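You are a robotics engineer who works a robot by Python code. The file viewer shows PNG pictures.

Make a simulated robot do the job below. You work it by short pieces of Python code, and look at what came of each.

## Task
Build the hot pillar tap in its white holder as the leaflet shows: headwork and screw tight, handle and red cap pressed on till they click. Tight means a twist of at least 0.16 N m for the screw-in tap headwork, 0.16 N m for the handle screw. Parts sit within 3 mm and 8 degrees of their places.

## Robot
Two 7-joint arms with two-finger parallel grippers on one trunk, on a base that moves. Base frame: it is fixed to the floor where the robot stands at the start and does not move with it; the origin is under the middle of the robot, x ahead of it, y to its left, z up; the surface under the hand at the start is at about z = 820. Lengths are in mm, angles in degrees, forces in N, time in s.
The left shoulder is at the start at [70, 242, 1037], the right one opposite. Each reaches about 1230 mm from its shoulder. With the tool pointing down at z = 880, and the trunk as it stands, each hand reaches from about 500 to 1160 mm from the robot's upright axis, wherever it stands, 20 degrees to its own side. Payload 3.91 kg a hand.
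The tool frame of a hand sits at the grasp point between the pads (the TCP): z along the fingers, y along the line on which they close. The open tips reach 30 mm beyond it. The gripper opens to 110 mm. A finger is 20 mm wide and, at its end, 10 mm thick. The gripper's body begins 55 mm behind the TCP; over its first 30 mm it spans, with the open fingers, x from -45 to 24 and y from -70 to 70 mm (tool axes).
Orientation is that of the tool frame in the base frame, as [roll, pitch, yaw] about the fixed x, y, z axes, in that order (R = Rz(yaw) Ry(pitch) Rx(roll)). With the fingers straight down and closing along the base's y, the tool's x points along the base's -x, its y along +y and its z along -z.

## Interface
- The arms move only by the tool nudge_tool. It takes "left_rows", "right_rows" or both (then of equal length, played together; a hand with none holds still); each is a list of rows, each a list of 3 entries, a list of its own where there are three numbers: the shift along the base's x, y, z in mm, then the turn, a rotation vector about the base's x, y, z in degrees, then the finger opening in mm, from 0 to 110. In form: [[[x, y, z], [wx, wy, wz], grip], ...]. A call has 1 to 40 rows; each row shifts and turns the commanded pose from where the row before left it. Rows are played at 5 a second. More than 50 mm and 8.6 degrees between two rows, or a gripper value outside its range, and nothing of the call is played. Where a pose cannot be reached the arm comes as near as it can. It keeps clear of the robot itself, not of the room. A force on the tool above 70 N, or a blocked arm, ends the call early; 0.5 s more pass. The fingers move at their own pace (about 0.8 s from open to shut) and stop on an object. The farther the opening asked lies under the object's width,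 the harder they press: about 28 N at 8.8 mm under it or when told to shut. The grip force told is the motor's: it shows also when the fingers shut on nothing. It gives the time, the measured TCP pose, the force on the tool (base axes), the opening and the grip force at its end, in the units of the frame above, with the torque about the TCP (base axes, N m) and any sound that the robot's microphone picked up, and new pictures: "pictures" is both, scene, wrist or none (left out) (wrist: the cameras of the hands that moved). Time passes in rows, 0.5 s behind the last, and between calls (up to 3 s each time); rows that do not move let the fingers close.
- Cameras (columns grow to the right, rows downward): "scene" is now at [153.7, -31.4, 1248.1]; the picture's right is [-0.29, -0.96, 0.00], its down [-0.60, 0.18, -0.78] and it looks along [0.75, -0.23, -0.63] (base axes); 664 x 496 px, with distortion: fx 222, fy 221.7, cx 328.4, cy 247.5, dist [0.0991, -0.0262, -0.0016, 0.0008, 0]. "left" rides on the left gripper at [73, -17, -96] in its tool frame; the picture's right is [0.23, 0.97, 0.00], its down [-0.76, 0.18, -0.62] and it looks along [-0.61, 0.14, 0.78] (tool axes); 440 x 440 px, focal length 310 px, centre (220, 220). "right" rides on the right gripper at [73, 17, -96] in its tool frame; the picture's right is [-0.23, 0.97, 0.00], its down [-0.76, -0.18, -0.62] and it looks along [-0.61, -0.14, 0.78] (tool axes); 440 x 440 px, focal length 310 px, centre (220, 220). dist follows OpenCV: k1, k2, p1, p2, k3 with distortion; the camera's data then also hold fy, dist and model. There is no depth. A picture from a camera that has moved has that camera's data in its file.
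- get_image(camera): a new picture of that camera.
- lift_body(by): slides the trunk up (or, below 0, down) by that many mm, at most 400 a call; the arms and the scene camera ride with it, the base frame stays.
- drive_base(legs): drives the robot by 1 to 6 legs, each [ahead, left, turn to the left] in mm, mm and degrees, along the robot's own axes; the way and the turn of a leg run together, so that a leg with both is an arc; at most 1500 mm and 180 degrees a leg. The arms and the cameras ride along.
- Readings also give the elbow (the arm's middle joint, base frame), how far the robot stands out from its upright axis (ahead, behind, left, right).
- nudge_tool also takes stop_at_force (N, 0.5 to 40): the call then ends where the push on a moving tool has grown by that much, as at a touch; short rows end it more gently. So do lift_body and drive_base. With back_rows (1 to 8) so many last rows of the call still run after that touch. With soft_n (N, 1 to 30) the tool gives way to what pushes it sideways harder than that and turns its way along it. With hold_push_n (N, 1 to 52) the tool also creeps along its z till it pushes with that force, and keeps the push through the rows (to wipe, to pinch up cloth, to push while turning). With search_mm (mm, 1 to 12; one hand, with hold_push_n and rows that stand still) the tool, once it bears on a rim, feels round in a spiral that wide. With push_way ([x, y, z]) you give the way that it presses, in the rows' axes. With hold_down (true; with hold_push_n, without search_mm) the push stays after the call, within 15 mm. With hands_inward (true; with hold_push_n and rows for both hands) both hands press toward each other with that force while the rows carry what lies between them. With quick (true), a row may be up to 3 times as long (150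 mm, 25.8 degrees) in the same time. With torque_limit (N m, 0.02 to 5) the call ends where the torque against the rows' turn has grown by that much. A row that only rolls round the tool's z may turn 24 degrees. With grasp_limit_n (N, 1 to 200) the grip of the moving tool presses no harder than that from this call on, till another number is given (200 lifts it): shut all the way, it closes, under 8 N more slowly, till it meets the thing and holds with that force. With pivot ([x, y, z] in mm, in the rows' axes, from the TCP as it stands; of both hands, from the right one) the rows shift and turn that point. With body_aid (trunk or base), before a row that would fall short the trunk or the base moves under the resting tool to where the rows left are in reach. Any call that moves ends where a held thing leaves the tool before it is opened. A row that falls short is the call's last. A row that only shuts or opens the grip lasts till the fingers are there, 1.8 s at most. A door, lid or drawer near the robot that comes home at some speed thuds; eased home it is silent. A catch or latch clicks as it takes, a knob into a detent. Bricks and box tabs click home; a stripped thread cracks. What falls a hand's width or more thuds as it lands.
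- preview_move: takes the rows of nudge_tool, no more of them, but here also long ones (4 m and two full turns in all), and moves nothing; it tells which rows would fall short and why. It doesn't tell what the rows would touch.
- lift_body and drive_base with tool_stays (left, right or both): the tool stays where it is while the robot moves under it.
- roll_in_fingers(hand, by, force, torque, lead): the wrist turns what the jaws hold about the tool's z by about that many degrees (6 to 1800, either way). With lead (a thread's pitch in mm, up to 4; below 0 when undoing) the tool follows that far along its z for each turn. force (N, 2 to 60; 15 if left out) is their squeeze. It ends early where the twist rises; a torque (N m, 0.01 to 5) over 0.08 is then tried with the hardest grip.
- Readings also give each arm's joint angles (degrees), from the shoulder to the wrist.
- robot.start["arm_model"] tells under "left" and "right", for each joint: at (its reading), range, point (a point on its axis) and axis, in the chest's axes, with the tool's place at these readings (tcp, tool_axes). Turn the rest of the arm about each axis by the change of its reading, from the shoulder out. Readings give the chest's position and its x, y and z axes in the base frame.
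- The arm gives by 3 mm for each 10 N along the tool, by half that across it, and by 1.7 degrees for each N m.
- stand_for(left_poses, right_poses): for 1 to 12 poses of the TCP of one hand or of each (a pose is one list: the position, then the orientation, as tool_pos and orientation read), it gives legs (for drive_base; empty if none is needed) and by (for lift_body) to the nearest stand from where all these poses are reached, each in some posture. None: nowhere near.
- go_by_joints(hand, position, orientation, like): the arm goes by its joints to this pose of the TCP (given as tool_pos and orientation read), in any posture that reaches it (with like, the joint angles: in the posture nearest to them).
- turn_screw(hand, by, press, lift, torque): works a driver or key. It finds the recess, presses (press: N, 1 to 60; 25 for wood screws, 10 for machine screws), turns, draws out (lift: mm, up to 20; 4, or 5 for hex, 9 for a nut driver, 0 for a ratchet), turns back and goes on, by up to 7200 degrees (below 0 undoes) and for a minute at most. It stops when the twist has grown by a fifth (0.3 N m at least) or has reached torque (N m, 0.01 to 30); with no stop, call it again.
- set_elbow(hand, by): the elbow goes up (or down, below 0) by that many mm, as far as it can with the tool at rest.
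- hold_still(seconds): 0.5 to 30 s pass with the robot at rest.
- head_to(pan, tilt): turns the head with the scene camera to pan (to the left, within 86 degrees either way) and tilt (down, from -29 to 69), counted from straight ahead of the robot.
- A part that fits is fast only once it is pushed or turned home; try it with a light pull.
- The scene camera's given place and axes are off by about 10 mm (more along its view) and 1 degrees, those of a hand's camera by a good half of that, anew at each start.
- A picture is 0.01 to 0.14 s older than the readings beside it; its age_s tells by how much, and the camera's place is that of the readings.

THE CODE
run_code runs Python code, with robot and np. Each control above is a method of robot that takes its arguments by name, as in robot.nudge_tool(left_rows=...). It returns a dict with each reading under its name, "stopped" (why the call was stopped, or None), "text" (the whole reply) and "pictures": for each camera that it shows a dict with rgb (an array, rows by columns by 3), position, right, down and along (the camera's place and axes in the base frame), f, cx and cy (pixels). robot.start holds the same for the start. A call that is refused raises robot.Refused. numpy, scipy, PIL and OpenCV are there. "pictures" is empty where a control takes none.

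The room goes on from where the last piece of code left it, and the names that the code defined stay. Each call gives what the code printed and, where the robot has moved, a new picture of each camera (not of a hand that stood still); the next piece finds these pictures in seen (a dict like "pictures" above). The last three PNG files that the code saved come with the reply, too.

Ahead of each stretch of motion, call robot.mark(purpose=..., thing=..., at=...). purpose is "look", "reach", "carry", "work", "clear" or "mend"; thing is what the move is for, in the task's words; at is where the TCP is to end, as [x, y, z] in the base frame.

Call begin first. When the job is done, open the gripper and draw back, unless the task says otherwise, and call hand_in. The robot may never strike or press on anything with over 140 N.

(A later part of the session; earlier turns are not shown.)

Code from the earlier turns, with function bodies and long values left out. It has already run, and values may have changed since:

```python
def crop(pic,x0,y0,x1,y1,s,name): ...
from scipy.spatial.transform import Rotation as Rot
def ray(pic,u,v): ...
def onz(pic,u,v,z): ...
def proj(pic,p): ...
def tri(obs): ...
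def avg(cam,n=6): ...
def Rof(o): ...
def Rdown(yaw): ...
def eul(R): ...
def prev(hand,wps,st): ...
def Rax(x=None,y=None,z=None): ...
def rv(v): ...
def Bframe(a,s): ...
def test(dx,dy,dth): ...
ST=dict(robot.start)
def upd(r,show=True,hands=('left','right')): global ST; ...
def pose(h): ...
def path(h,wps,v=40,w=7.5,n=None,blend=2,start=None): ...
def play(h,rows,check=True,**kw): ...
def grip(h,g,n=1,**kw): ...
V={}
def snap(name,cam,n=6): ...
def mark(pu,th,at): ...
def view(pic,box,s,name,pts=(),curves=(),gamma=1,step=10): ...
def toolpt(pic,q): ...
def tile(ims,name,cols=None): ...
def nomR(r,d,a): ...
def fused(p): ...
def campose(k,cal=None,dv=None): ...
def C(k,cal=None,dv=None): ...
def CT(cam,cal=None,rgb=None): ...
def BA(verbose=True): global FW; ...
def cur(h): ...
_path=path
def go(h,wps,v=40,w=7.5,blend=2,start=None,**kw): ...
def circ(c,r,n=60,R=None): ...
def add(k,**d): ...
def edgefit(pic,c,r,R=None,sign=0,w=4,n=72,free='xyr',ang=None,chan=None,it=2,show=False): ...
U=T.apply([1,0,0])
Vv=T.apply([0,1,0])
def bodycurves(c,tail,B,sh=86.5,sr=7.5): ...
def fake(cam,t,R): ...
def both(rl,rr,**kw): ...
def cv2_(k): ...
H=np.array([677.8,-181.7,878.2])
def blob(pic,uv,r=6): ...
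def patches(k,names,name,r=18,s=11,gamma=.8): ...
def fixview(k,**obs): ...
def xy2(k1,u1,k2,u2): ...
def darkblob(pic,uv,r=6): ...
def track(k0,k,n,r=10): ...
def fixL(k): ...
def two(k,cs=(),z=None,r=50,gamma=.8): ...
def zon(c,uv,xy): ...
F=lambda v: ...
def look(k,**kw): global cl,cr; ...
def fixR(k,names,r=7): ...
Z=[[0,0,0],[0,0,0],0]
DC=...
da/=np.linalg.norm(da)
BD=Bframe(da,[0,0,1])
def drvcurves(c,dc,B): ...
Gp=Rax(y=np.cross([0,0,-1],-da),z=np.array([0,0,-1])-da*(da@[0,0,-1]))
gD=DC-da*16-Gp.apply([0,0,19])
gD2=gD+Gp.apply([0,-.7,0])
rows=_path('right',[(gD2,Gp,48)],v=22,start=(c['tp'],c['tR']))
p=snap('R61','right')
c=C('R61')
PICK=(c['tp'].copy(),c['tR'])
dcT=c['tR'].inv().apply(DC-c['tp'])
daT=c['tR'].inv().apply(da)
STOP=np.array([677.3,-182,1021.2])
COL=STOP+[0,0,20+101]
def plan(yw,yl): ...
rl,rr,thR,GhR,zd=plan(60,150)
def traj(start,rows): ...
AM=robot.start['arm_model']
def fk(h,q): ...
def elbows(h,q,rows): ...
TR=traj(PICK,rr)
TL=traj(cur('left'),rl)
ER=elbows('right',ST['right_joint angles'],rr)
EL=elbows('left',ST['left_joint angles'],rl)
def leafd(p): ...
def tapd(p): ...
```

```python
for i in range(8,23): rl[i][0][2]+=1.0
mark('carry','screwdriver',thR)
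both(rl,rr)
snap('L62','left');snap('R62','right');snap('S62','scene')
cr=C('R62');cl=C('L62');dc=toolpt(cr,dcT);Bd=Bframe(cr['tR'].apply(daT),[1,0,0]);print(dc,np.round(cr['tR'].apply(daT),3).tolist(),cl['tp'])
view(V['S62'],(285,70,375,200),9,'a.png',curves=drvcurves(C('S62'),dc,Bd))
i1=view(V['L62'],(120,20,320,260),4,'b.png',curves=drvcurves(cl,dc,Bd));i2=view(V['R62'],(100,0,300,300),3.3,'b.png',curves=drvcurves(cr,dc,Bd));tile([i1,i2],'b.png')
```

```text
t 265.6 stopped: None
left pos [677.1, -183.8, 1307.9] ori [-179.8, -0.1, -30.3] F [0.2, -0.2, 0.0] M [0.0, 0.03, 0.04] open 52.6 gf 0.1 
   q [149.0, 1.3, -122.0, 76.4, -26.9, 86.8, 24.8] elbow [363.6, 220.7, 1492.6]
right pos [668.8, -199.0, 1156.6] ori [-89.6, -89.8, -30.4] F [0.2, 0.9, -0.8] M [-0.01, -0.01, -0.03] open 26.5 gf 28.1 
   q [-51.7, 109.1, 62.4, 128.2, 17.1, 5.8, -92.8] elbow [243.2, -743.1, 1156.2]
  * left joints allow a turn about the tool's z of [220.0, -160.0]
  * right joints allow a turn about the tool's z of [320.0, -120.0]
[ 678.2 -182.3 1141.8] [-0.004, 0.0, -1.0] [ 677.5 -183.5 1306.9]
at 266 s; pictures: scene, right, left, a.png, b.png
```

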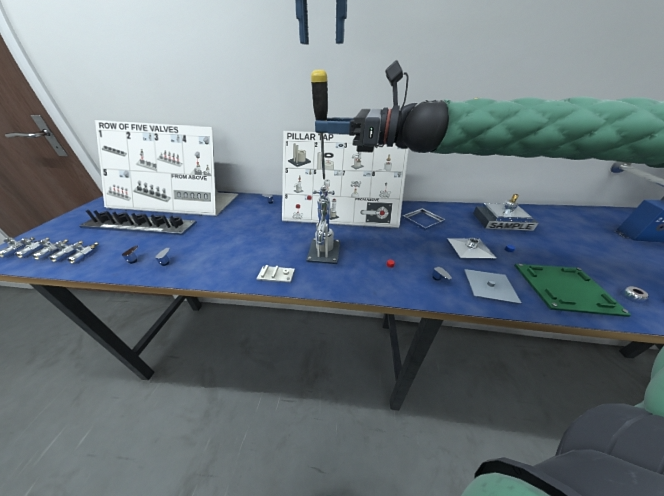

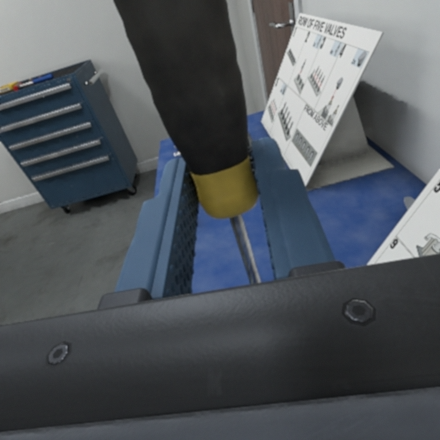

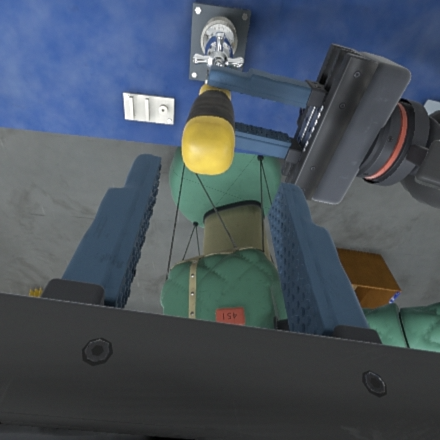

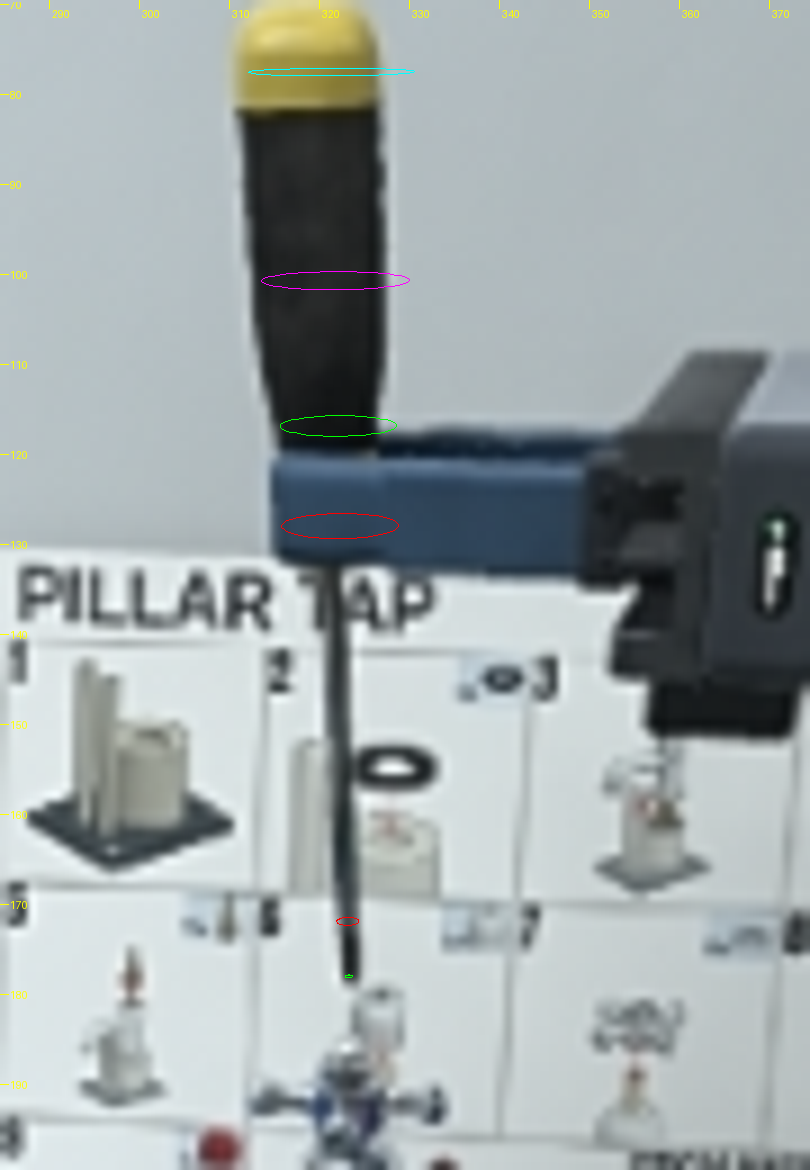

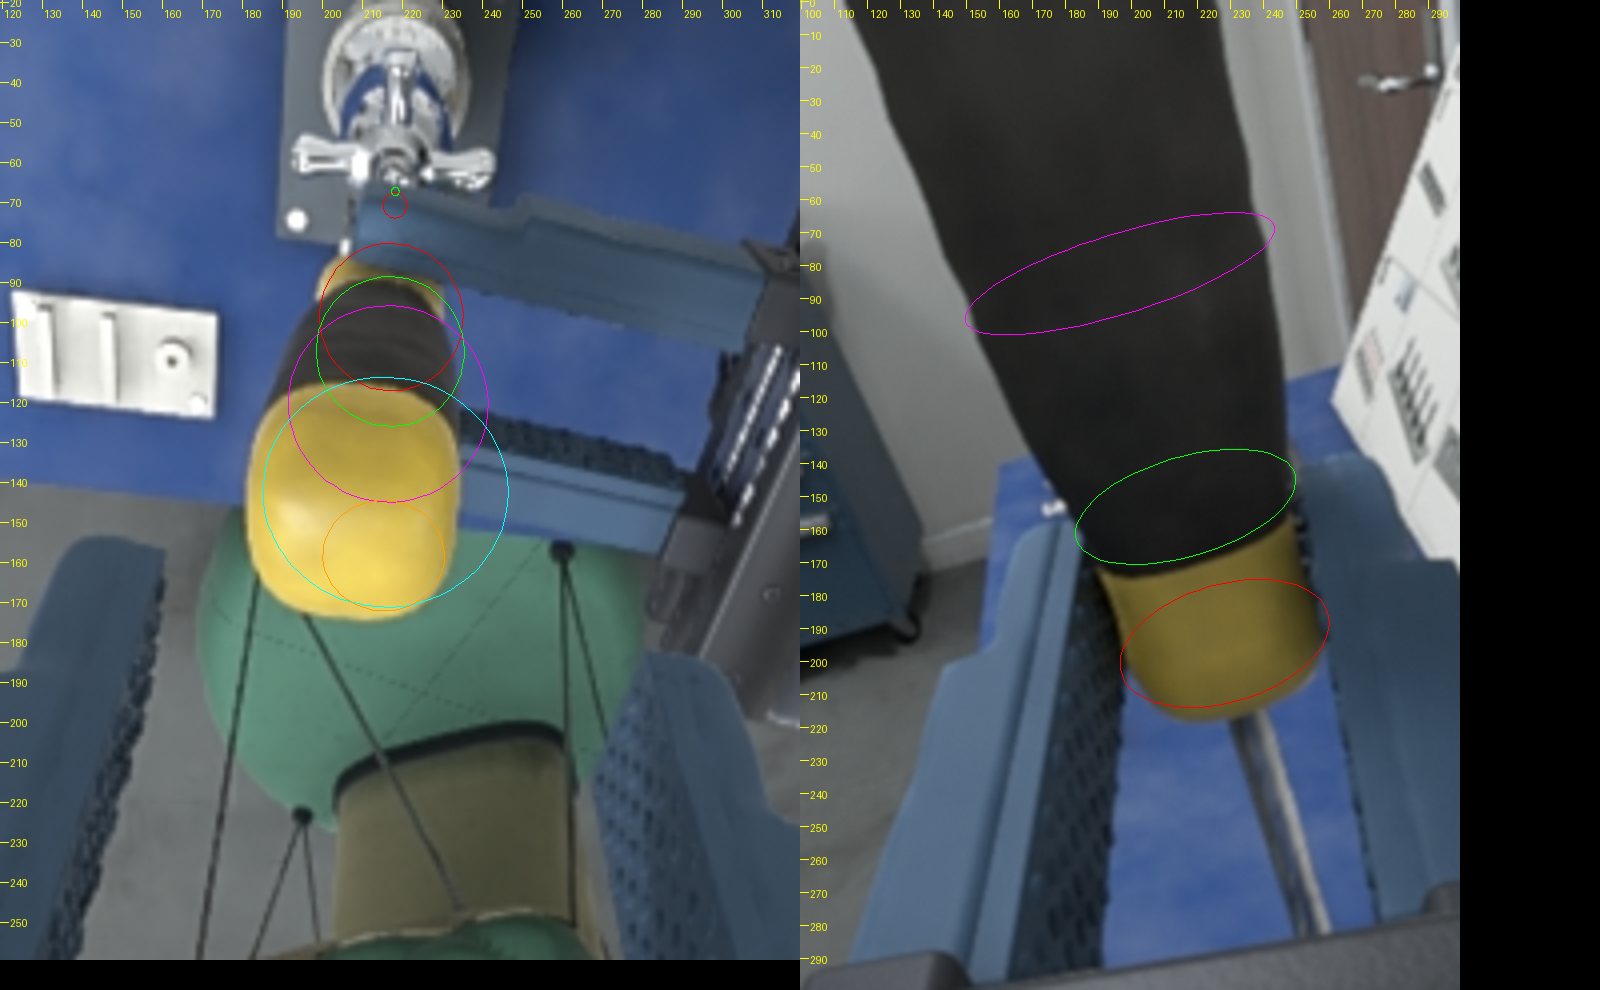

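```python
cl=fixR('L62',['hbFL','hbBL','hbBR'],4)
cs=fixview('S62',hbFL=track('S14','S62','hbFL',5),hbFR=track('S14','S62','hbFR',5))
yR=cr['tR'].apply([0,1,0]);oR=cr['tp']
def onplane(c,uv): o,d=ray(c,*uv);return o+d*((oR-o)@yR)/(d@yR)
P_=[onplane(cs,uv) for uv in ((318.5,77),(320,100),(321.3,133),(323.4,178))]+[onz(cl,207.5,143.5,1232)]
for q in P_: print(q,cr['tR'].inv().apply(q-oR))
Qt=np.array([cr['tR'].inv().apply(q-oR) for q in P_]);k_=np.polyfit(Qt[:4,0],Qt[:4,2],1);off=Qt[4,2]-np.polyval(k_,Qt[4,0]);print(k_.tolist(),off)
dcT=np.array([-15.5,0,np.polyval(k_,-15.5)+off*.7]);daT=-np.array([1,0,k_[0]]);daT/=np.linalg.norm(daT)
dc=toolpt(cr,dcT);dax=cr['tR'].apply(daT);GL=Rax(y=-cr['tR'].apply([0,0,1]),z=dax);gL=dc-dax*62;print(gL,eul(GL))
mark('reach','screwdriver',gL)
go('left',[(gL-dax*70,GL,50),(gL,GL,50)],v=25,start=(cl['tp'],cl['tR']))
snap('L63','left');snap('R63','right');snap('S63','scene');cr=C('R63');cl=C('L63');dc=toolpt(cr,dcT);Bd=Bframe(cr['tR'].apply(daT),[1,0,0])
print(cl['tR'].inv().apply(dc-cl['tp']),np.round(cl['tR'].inv().apply(cr['tR'].apply(daT)),3).tolist())
view(V['S63'],(285,40,415,150),8,'a.png')
i1=view(V['L63'],(120,80,320,320),4,'b.png',gamma=.7,curves=[proj(CT('left'),[[0,0,-50],[0,0,160]])]);i2=view(V['R63'],(80,0,300,300),3.3,'b.png',gamma=.7,curves=[proj(cr,toolpt(cl,[[10,25,-20],[10,25,30],[-10,25,30],[-10,25,-20]]))]);tile([i1,i2],'b.png')
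```

```text
view L62 [-0.02, -0.01, -0.06, -0.0, 0.0, -0.01] res [0.1, -0.1, 0.1, -0.2, -0.2, 0.3]
view S62 [-0.07, -0.06, -0.04, -0.0, 0.01, -0.01] res [-0.0, -0.2, 0.1, 0.3]
[ 681.2 -177.7 1232.3] [75.7  0.  25.4]
[ 680.1 -179.3 1197.6] [41.   0.  23.4]
[ 679.3 -180.3 1140. ] [-16.7   0.   22.1]
[ 677.6 -182.7 1041.6] [-115.    0.   19.]
[ 680.5 -177.9 1232. ] [75.4 -0.5 24.8]
[0.031771723989947265, 22.593826385626798] -0.17117042211855704
[ 680.4 -178.8 1203.1] [178.2327827445833, 0.1769851985179981, -29.92326322939441]
t 267.2 stopped: None
left pos [682.1, -178.5, 1203.7] ori [178.2, 0.4, -29.9] F [-0.3, -0.9, -0.6] M [-0.03, -0.01, -0.01] open 49.8 gf 0.1 
   q [145.5, 3.0, -123.6, 85.4, -28.8, 76.9, 27.3] elbow [395.0, 239.1, 1475.6]
  * left joints allow a turn about the tool's z of [220.0, -160.0]
[-1.2  1.8 62.5] [0.003, -0.0, 1.0]
at 267 s; pictures: scene, right, left, a.png, b.png
```

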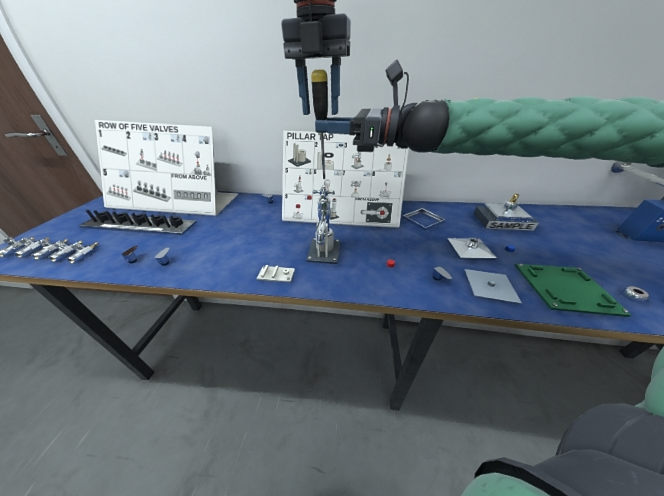

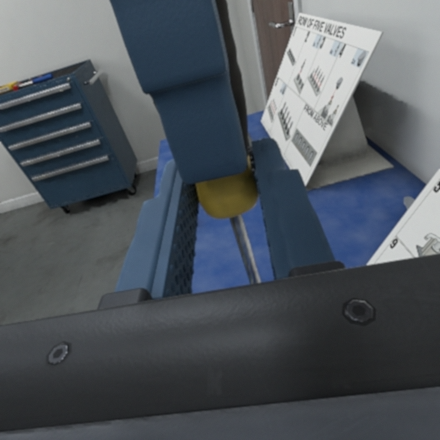

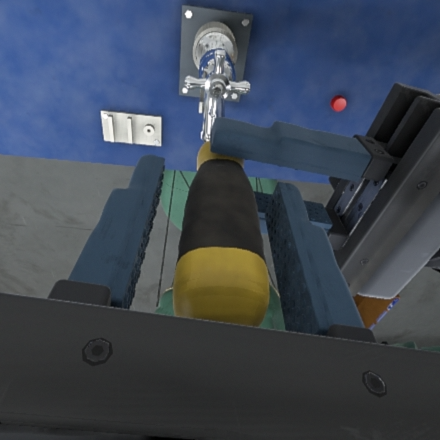

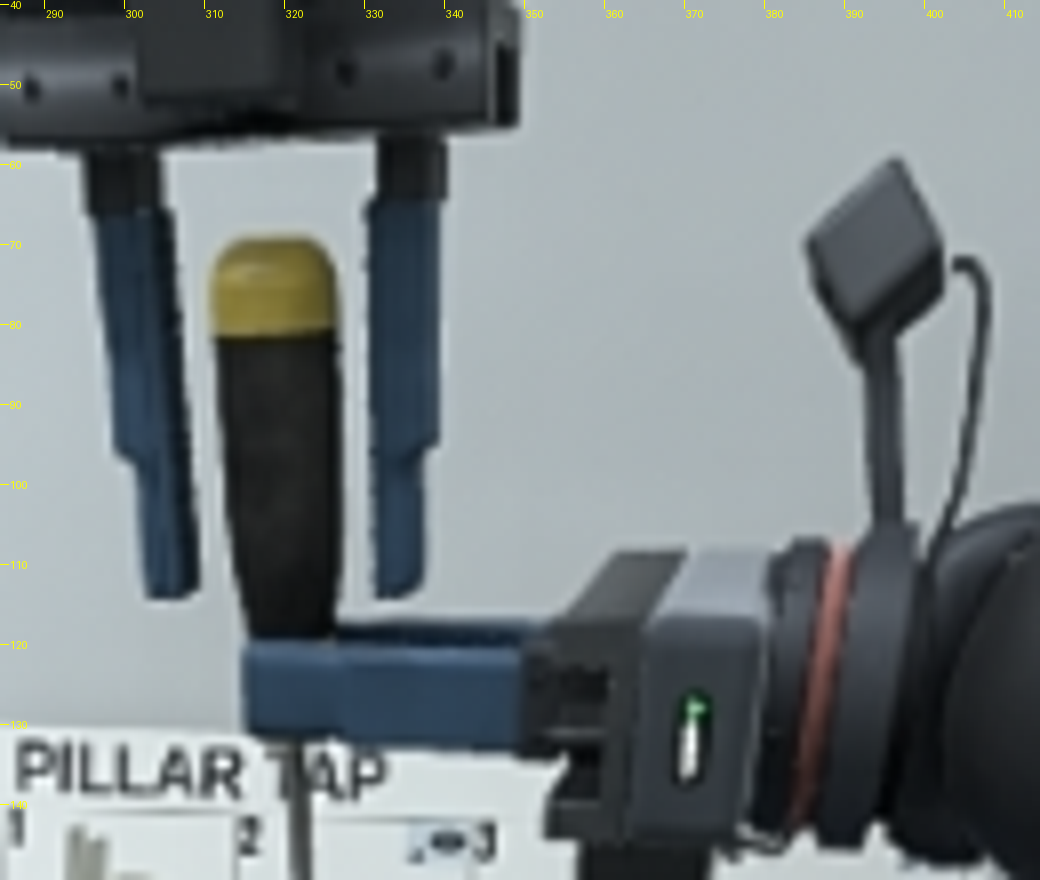

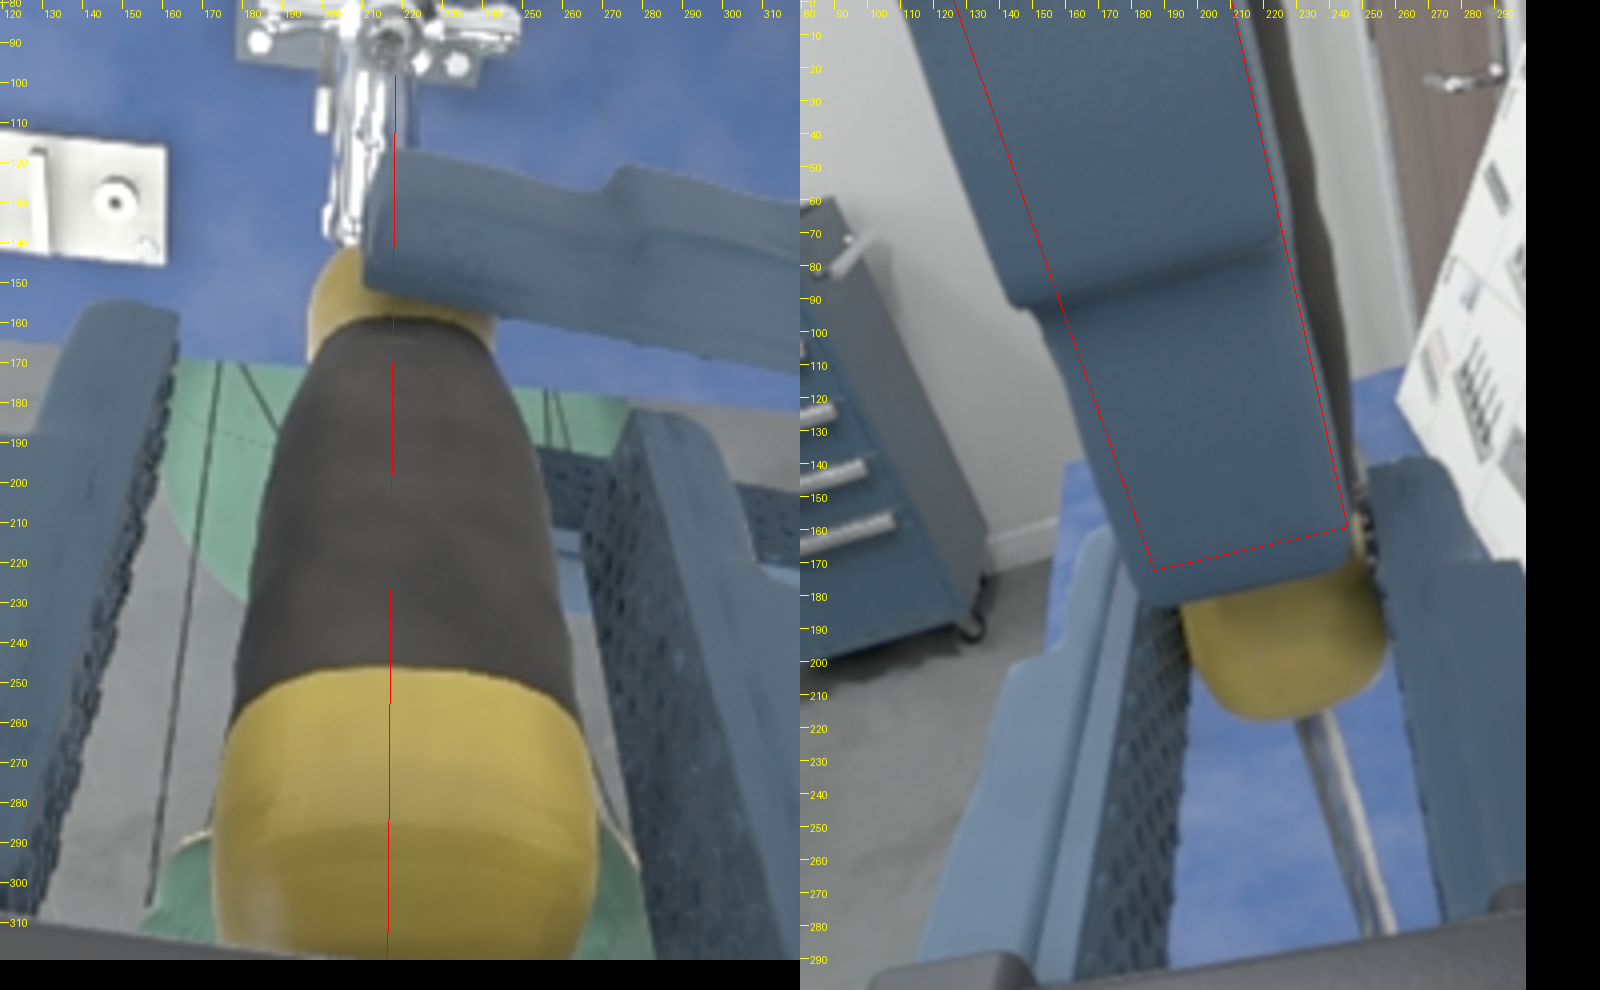

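```python
ct=CT('right')
for uv,yy in (((215.3,177),35.5),((184.5,82),42),((160,0),42)):
    zz_=dcT[2]+1.2+1.2-yy;q=onz(ct,*uv,zz_);print(q)
print('left x in right tool',np.round(cr['tR'].inv().apply(cl['tR'].apply([1,0,0])),2).tolist())
for uv in ((227,195),(169.5,0),(253,283)): print('driver',onz(ct,*uv,22.5))
```

```text
[ 20.    1.8 -11.1]
[ 49.4   2.4 -17.6]
[ 65.    2.5 -17.6]
left x in right tool [-0.0, 1.0, -0.0]
driver [-9.5 -0.8 22.5]
driver [63.6 -1.2 22.5]
driver [-71.4  -0.5  22.5]
at 267 s; pictures: none, as the robot has not moved
```

```python
r=play('left',[[F(cl['tR'].apply([-2.5,1.2,0])),[0,0,0],50],[[0,0,0],[0,0,0],50],[[0,0,0],[0,0,0],0]],grasp_limit_n=200)
print(ST['right_wrist_force'],ST['right_wrist_torque'])
snap('L64','left');snap('R64','right');cr=C('R64');cl=C('L64');HOL=(cl['tp'].copy(),cl['tR']);HOR=(cr['tp'].copy(),cr['tR'])
i1=view(V['L64'],(120,80,320,320),4,'b.png',gamma=.7,curves=[proj(CT('left'),[[0,0,-50],[0,0,160]])]);i2=view(V['R64'],(80,0,300,300),3.3,'b.png',gamma=.7,curves=[proj(ct,[[70,-.9,-9],[20,-.9,-3]])]);tile([i1,i2],'b.png')
```

```text
t 268.4 stopped: None
left pos [679.2, -179.2, 1203.7] ori [178.1, 0.6, -30.0] F [-0.4, 0.5, 0.4] M [-0.09, 0.12, -0.06] open 28.8 gf 28.1 
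   q [145.5, 3.1, -123.4, 85.7, -28.8, 77.0, 27.4] elbow [394.5, 241.4, 1478.2]
  * left_mean force [-0.22, -0.01, 0.17]
  * right_mean force [0.43, -0.37, -1.1]
  * left joints allow a turn about the tool's z of [220.0, -160.0]
[0.7, -0.2, -1.9] [0.02, 0.0, 0.1]
at 268 s; pictures: scene, right, left, b.png
```

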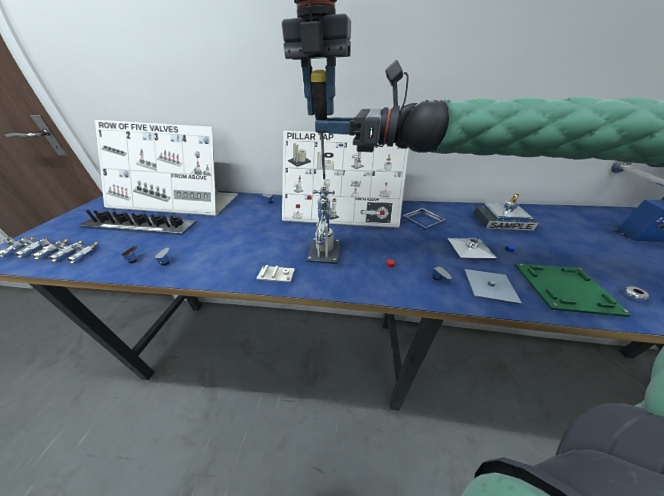

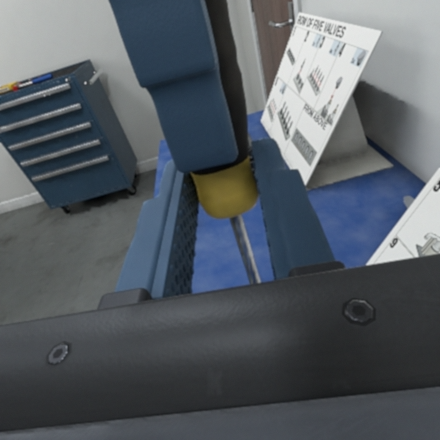

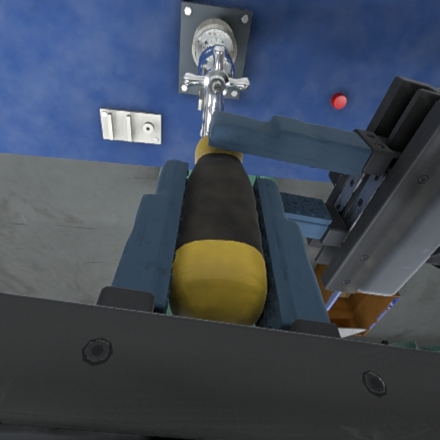

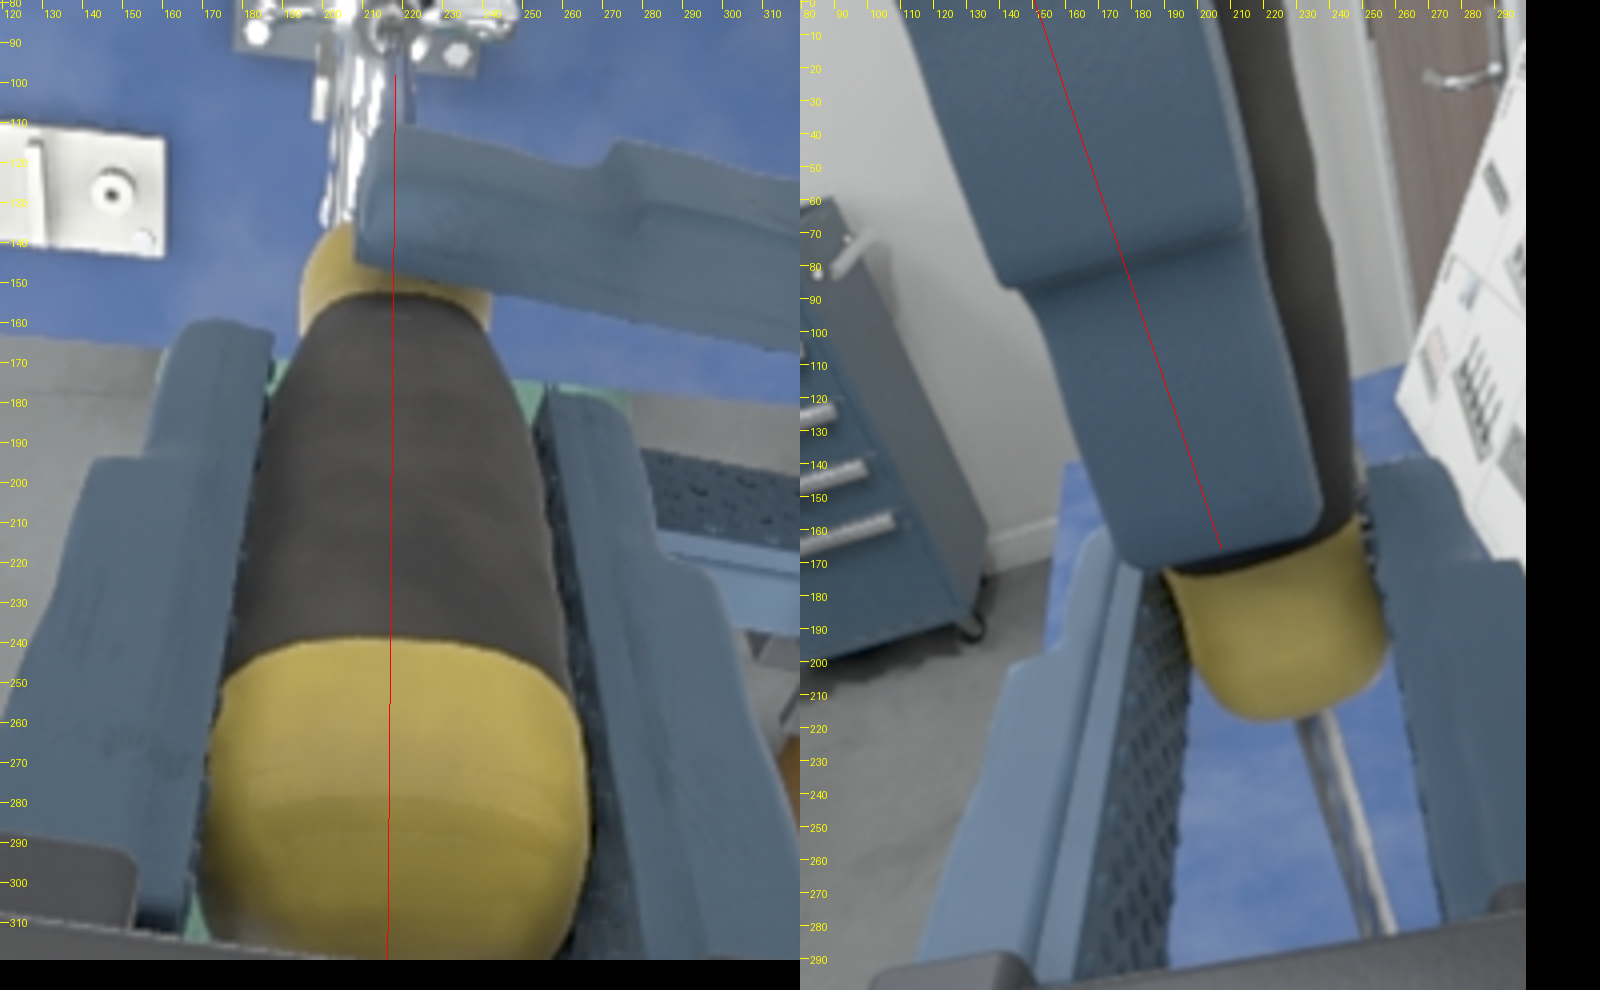

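```python
t,R=HOR;wR=t-zd*70+[0,0,-85]
mark('clear','screwdriver',wR);grip('right',60)
go('right',[(t-zd*50,None,60),(wR,None,60)],v=25,start=HOR)
t,R=cur('left');tipL=np.array([0,0,163.])
tg=STOP+[0,0,9+163];mark('carry','screwdriver',tg)
go('left',[(tg,Rdown(150),None)],v=8,w=1,start=(t,R))
def look2(k,z=1030,r=45):
    global cl,cr,cs
    snap('L'+k,'left');snap('R'+k,'right');snap('S'+k,'scene');cl=C('L'+k);cr=C('R'+k);cs=C('S'+k);print('left tcp',cl['tp'],np.round(cl['tR'].apply([0,0,1]),4).tolist())
    ims=[];ax=toolpt(cl,[[0,0,60],[0,0,163]])
    for c_,kk,rr_ in ((cr,'R'+k,r),(cl,'L'+k,r),(cs,'S'+k,22)):
        u,v=proj(c_,[STOP[0],STOP[1],z]).astype(int);ims.append(view(V[kk],(u-rr_*2//3,v-rr_,u+rr_*2//3,v+rr_),400/rr_,'a.png',gamma=.75,pts=[proj(c_,STOP),proj(c_,ax[1])],step=5))
    tile(ims,'a.png')
look2('65')
```

```text
t 269.2 stopped: None
right pos [668.9, -198.6, 1156.4] ori [59.8, -89.9, -179.8] F [0.1, -0.1, -0.1] M [-0.01, 0.03, 0.04] open 60.4 gf 0.1 
   q [-52.0, 109.1, 62.7, 128.3, 17.1, 5.6, -93.0] elbow [245.2, -742.0, 1152.4]
  * left_mean force [-0.37, 0.39, 0.34]
  * right_mean force [0.29, -0.2, -0.51]
  * right joints allow a turn about the tool's z of [320.0, -120.0]
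t 271.1 stopped: None
right pos [633.2, -261.1, 1071.8] ori [61.6, -89.9, 178.5] F [0.2, -0.6, -0.1] M [-0.04, -0.01, 0.01] open 60.4 gf 0.0 
   q [-52.2, 99.2, 54.3, 131.6, 17.9, 11.4, -103.4] elbow [176.9, -773.3, 1093.2]
  * right joints allow a turn about the tool's z of [330.0, -80.0]
t 273.0 stopped: None
left pos [675.1, -181.9, 1193.6] ori [179.9, -0.2, -29.9] F [0.3, -0.8, -0.3] M [-0.03, -0.02, 0.01] open 28.8 gf 27.9 
   q [146.4, 2.1, -124.5, 86.9, -29.3, 75.1, 27.9] elbow [385.9, 232.9, 1480.5]
  * left joints allow a turn about the tool's z of [220.0, -160.0]
left tcp [ 675.1 -181.9 1194.2] [0.0016, -0.0045, -1.0]
at 273 s; pictures: scene, right, left, a.png
```

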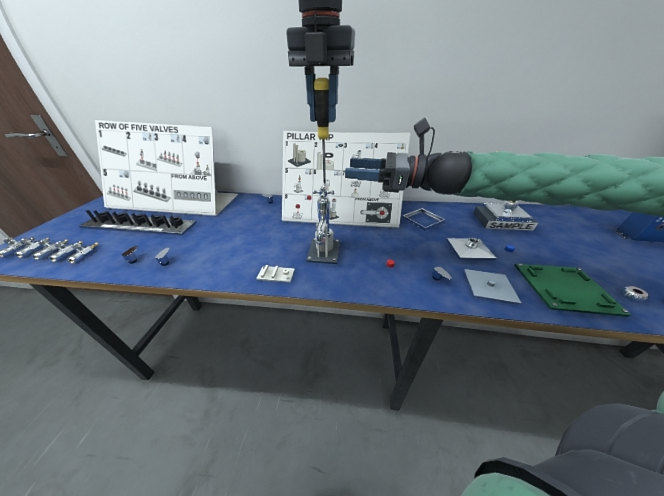

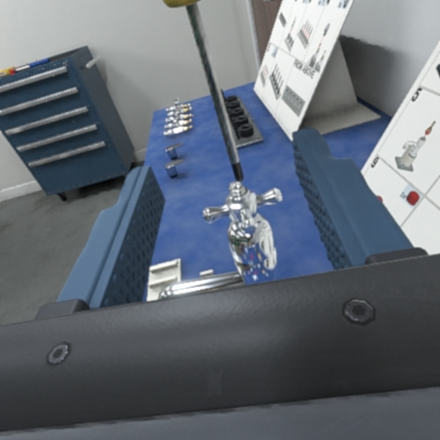

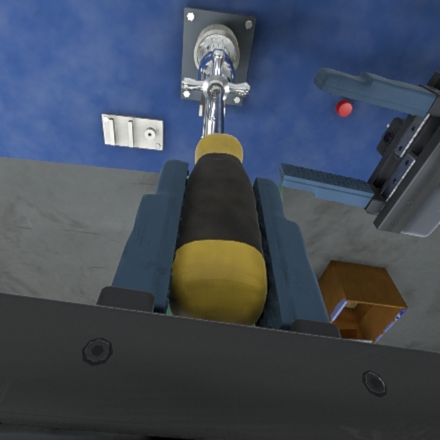

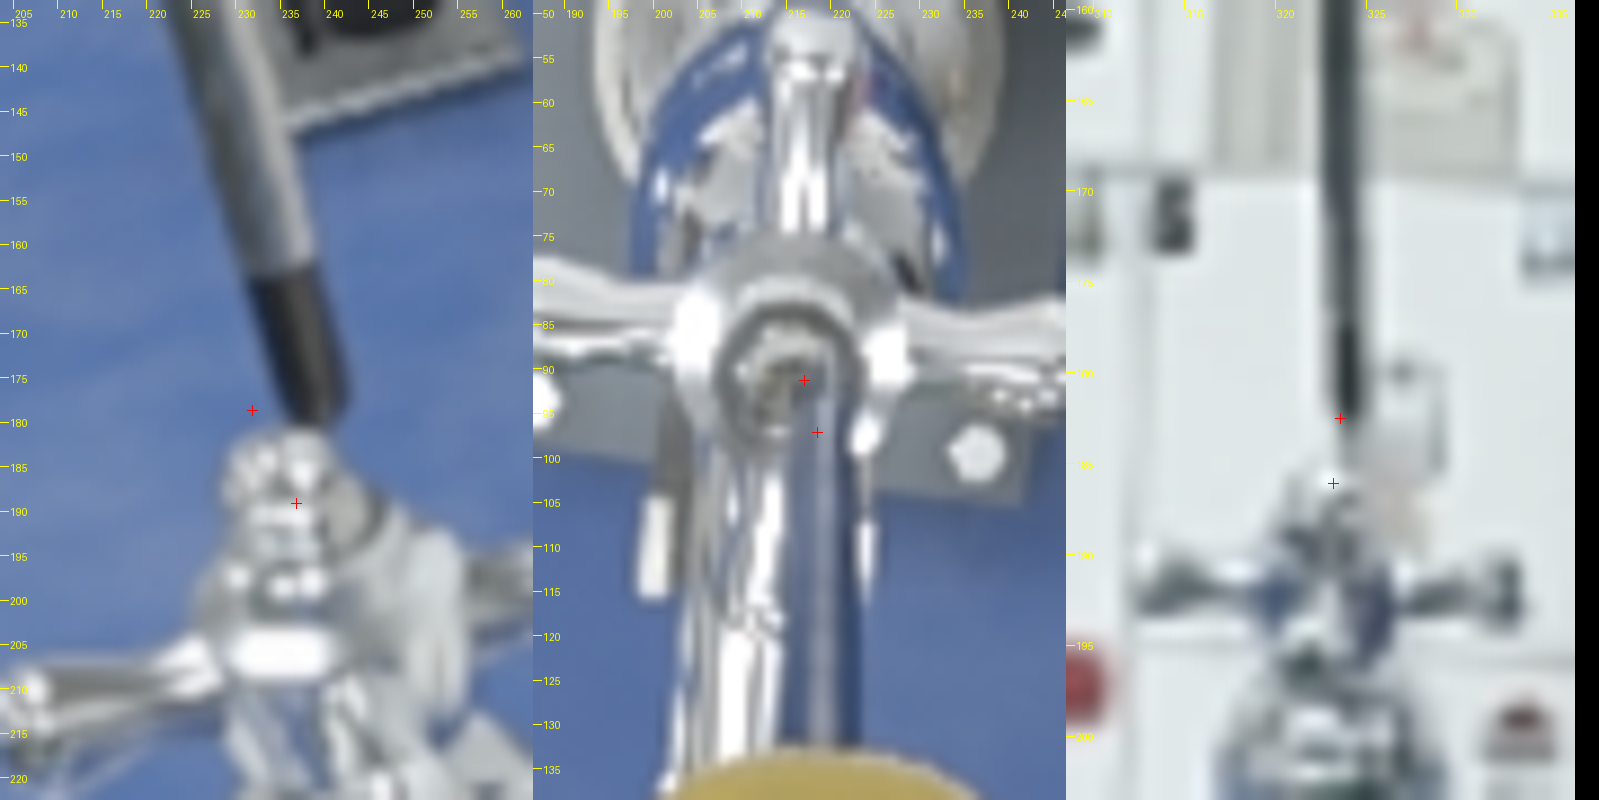

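```python
cl=fixR('L65',['hbFL','hbBL','hbBR','hbFR'],4)
view(V['R65'],(150,0,230,60),12,'b.png',gamma=.75)
sc=xy2('L65',(214.3,91.5),'R65',(234.3,185));tp_=xy2('L65',(218.8,96),'R65',(239.3,181));up=xy2('L65',(219.4,150),'R65',(191.3,6));print(sc,tp_,up)
for q in (tp_,up): print(cl['tR'].inv().apply(np.array([q[0],q[1],q[3]])-cl['tp']))
```

```text
view L65 [0.16, -0.52, -0.24, -0.05, -0.02, -0.01] res [0.1, -0.4, 0.2, -0.2, -0.2, 0.4, 0.1, -0.0]
[ 677.  -180.1 1017.5 1024.1] [ 679.3 -184.7 1041.4 1028.1] [ 677.2 -184.1 1129.6 1129.6]
[  3.9  -0.7 165.9]
[ 2.2  0.3 64.3]
at 273 s; pictures: b.png
```

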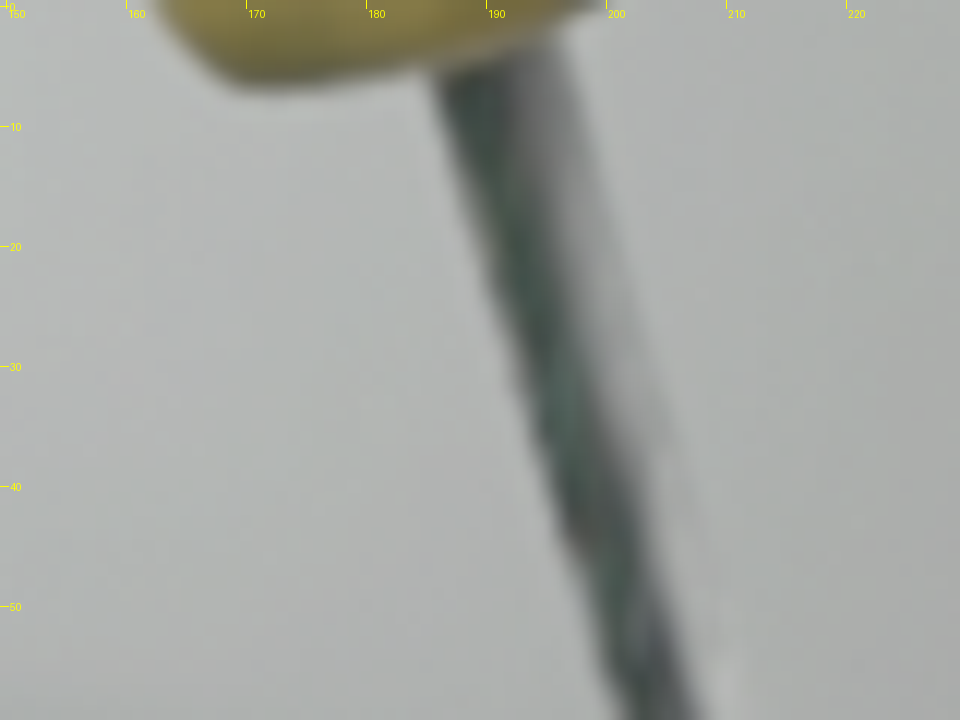

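```python
d=sc[:2]-tp_[:2]
play('left',[[F([d[0]/2,d[1]/2,.8]),[0,0,0],0]]*2+[Z])
look2('66',r=36)
```

```text
t 273.7 stopped: None
left pos [673.2, -177.2, 1194.8] ori [179.9, -0.2, -29.9] F [-0.5, 0.9, 0.3] M [0.02, -0.01, -0.01] open 28.8 gf 27.9 
   q [146.7, 2.6, -124.5, 87.5, -29.4, 75.2, 27.9] elbow [384.9, 235.9, 1482.4]
  * left joints allow a turn about the tool's z of [220.0, -160.0]
left tcp [ 673.4 -177.3 1194.9] [0.0025, -0.0048, -1.0]
at 274 s; pictures: scene, right, left, a.png
```

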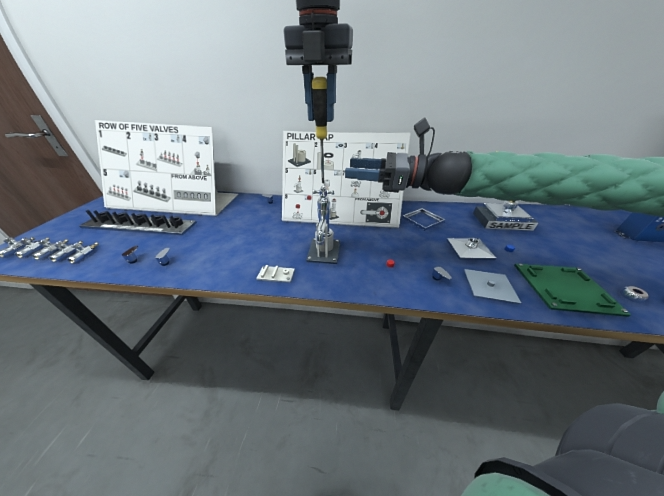

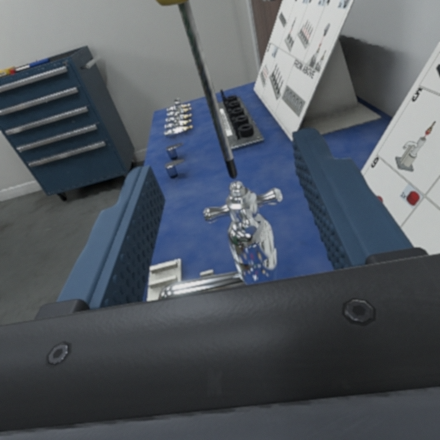

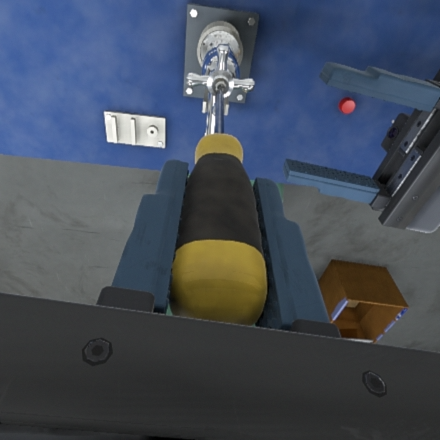

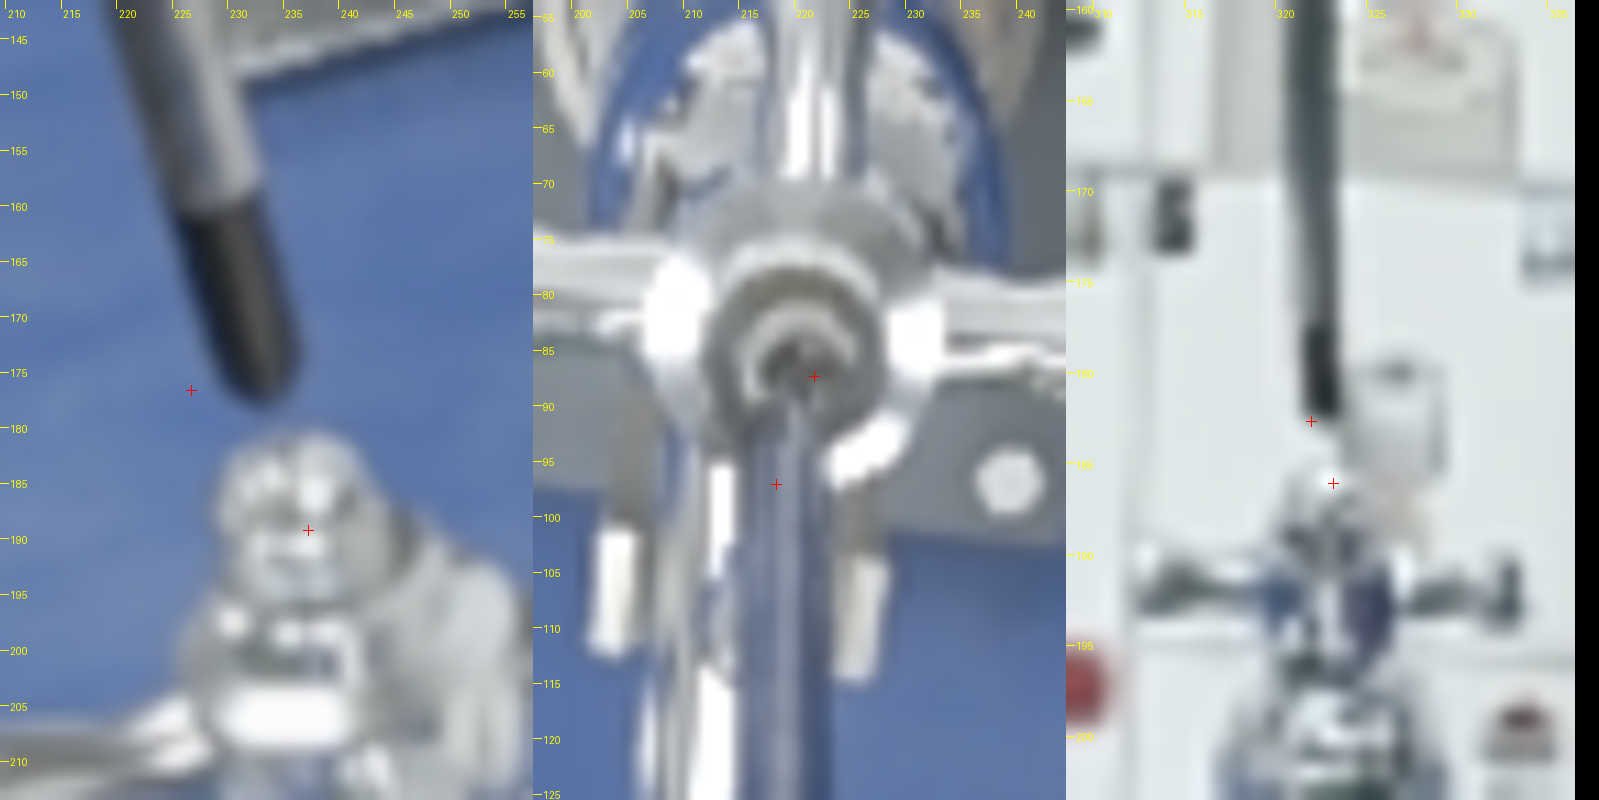

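```python
mark('work','handle screw',cl['tp']-[0,0,8])
r=robot.turn_screw(hand='left',by=360,press=10,lift=4,torque=.28);upd(r,hands=('left',))
look2('67',r=36)
```

```text
t 294.5 stopped: the twist has grown
left pos [675.3, -181.0, 1184.5] ori [-179.6, 1.5, -131.4] F [0.2, -0.3, -1.3] M [-0.04, -0.04, -0.02] open 28.8 gf 27.8 
   q [128.7, 9.4, -101.1, 87.8, -53.6, 88.6, -57.3] elbow [495.4, 292.0, 1373.8]
  * turned 5.0
left tcp [ 676.3 -180.8 1184. ] [0.0228, 0.0151, -0.9996]
at 294 s; pictures: scene, right, left, a.png
```

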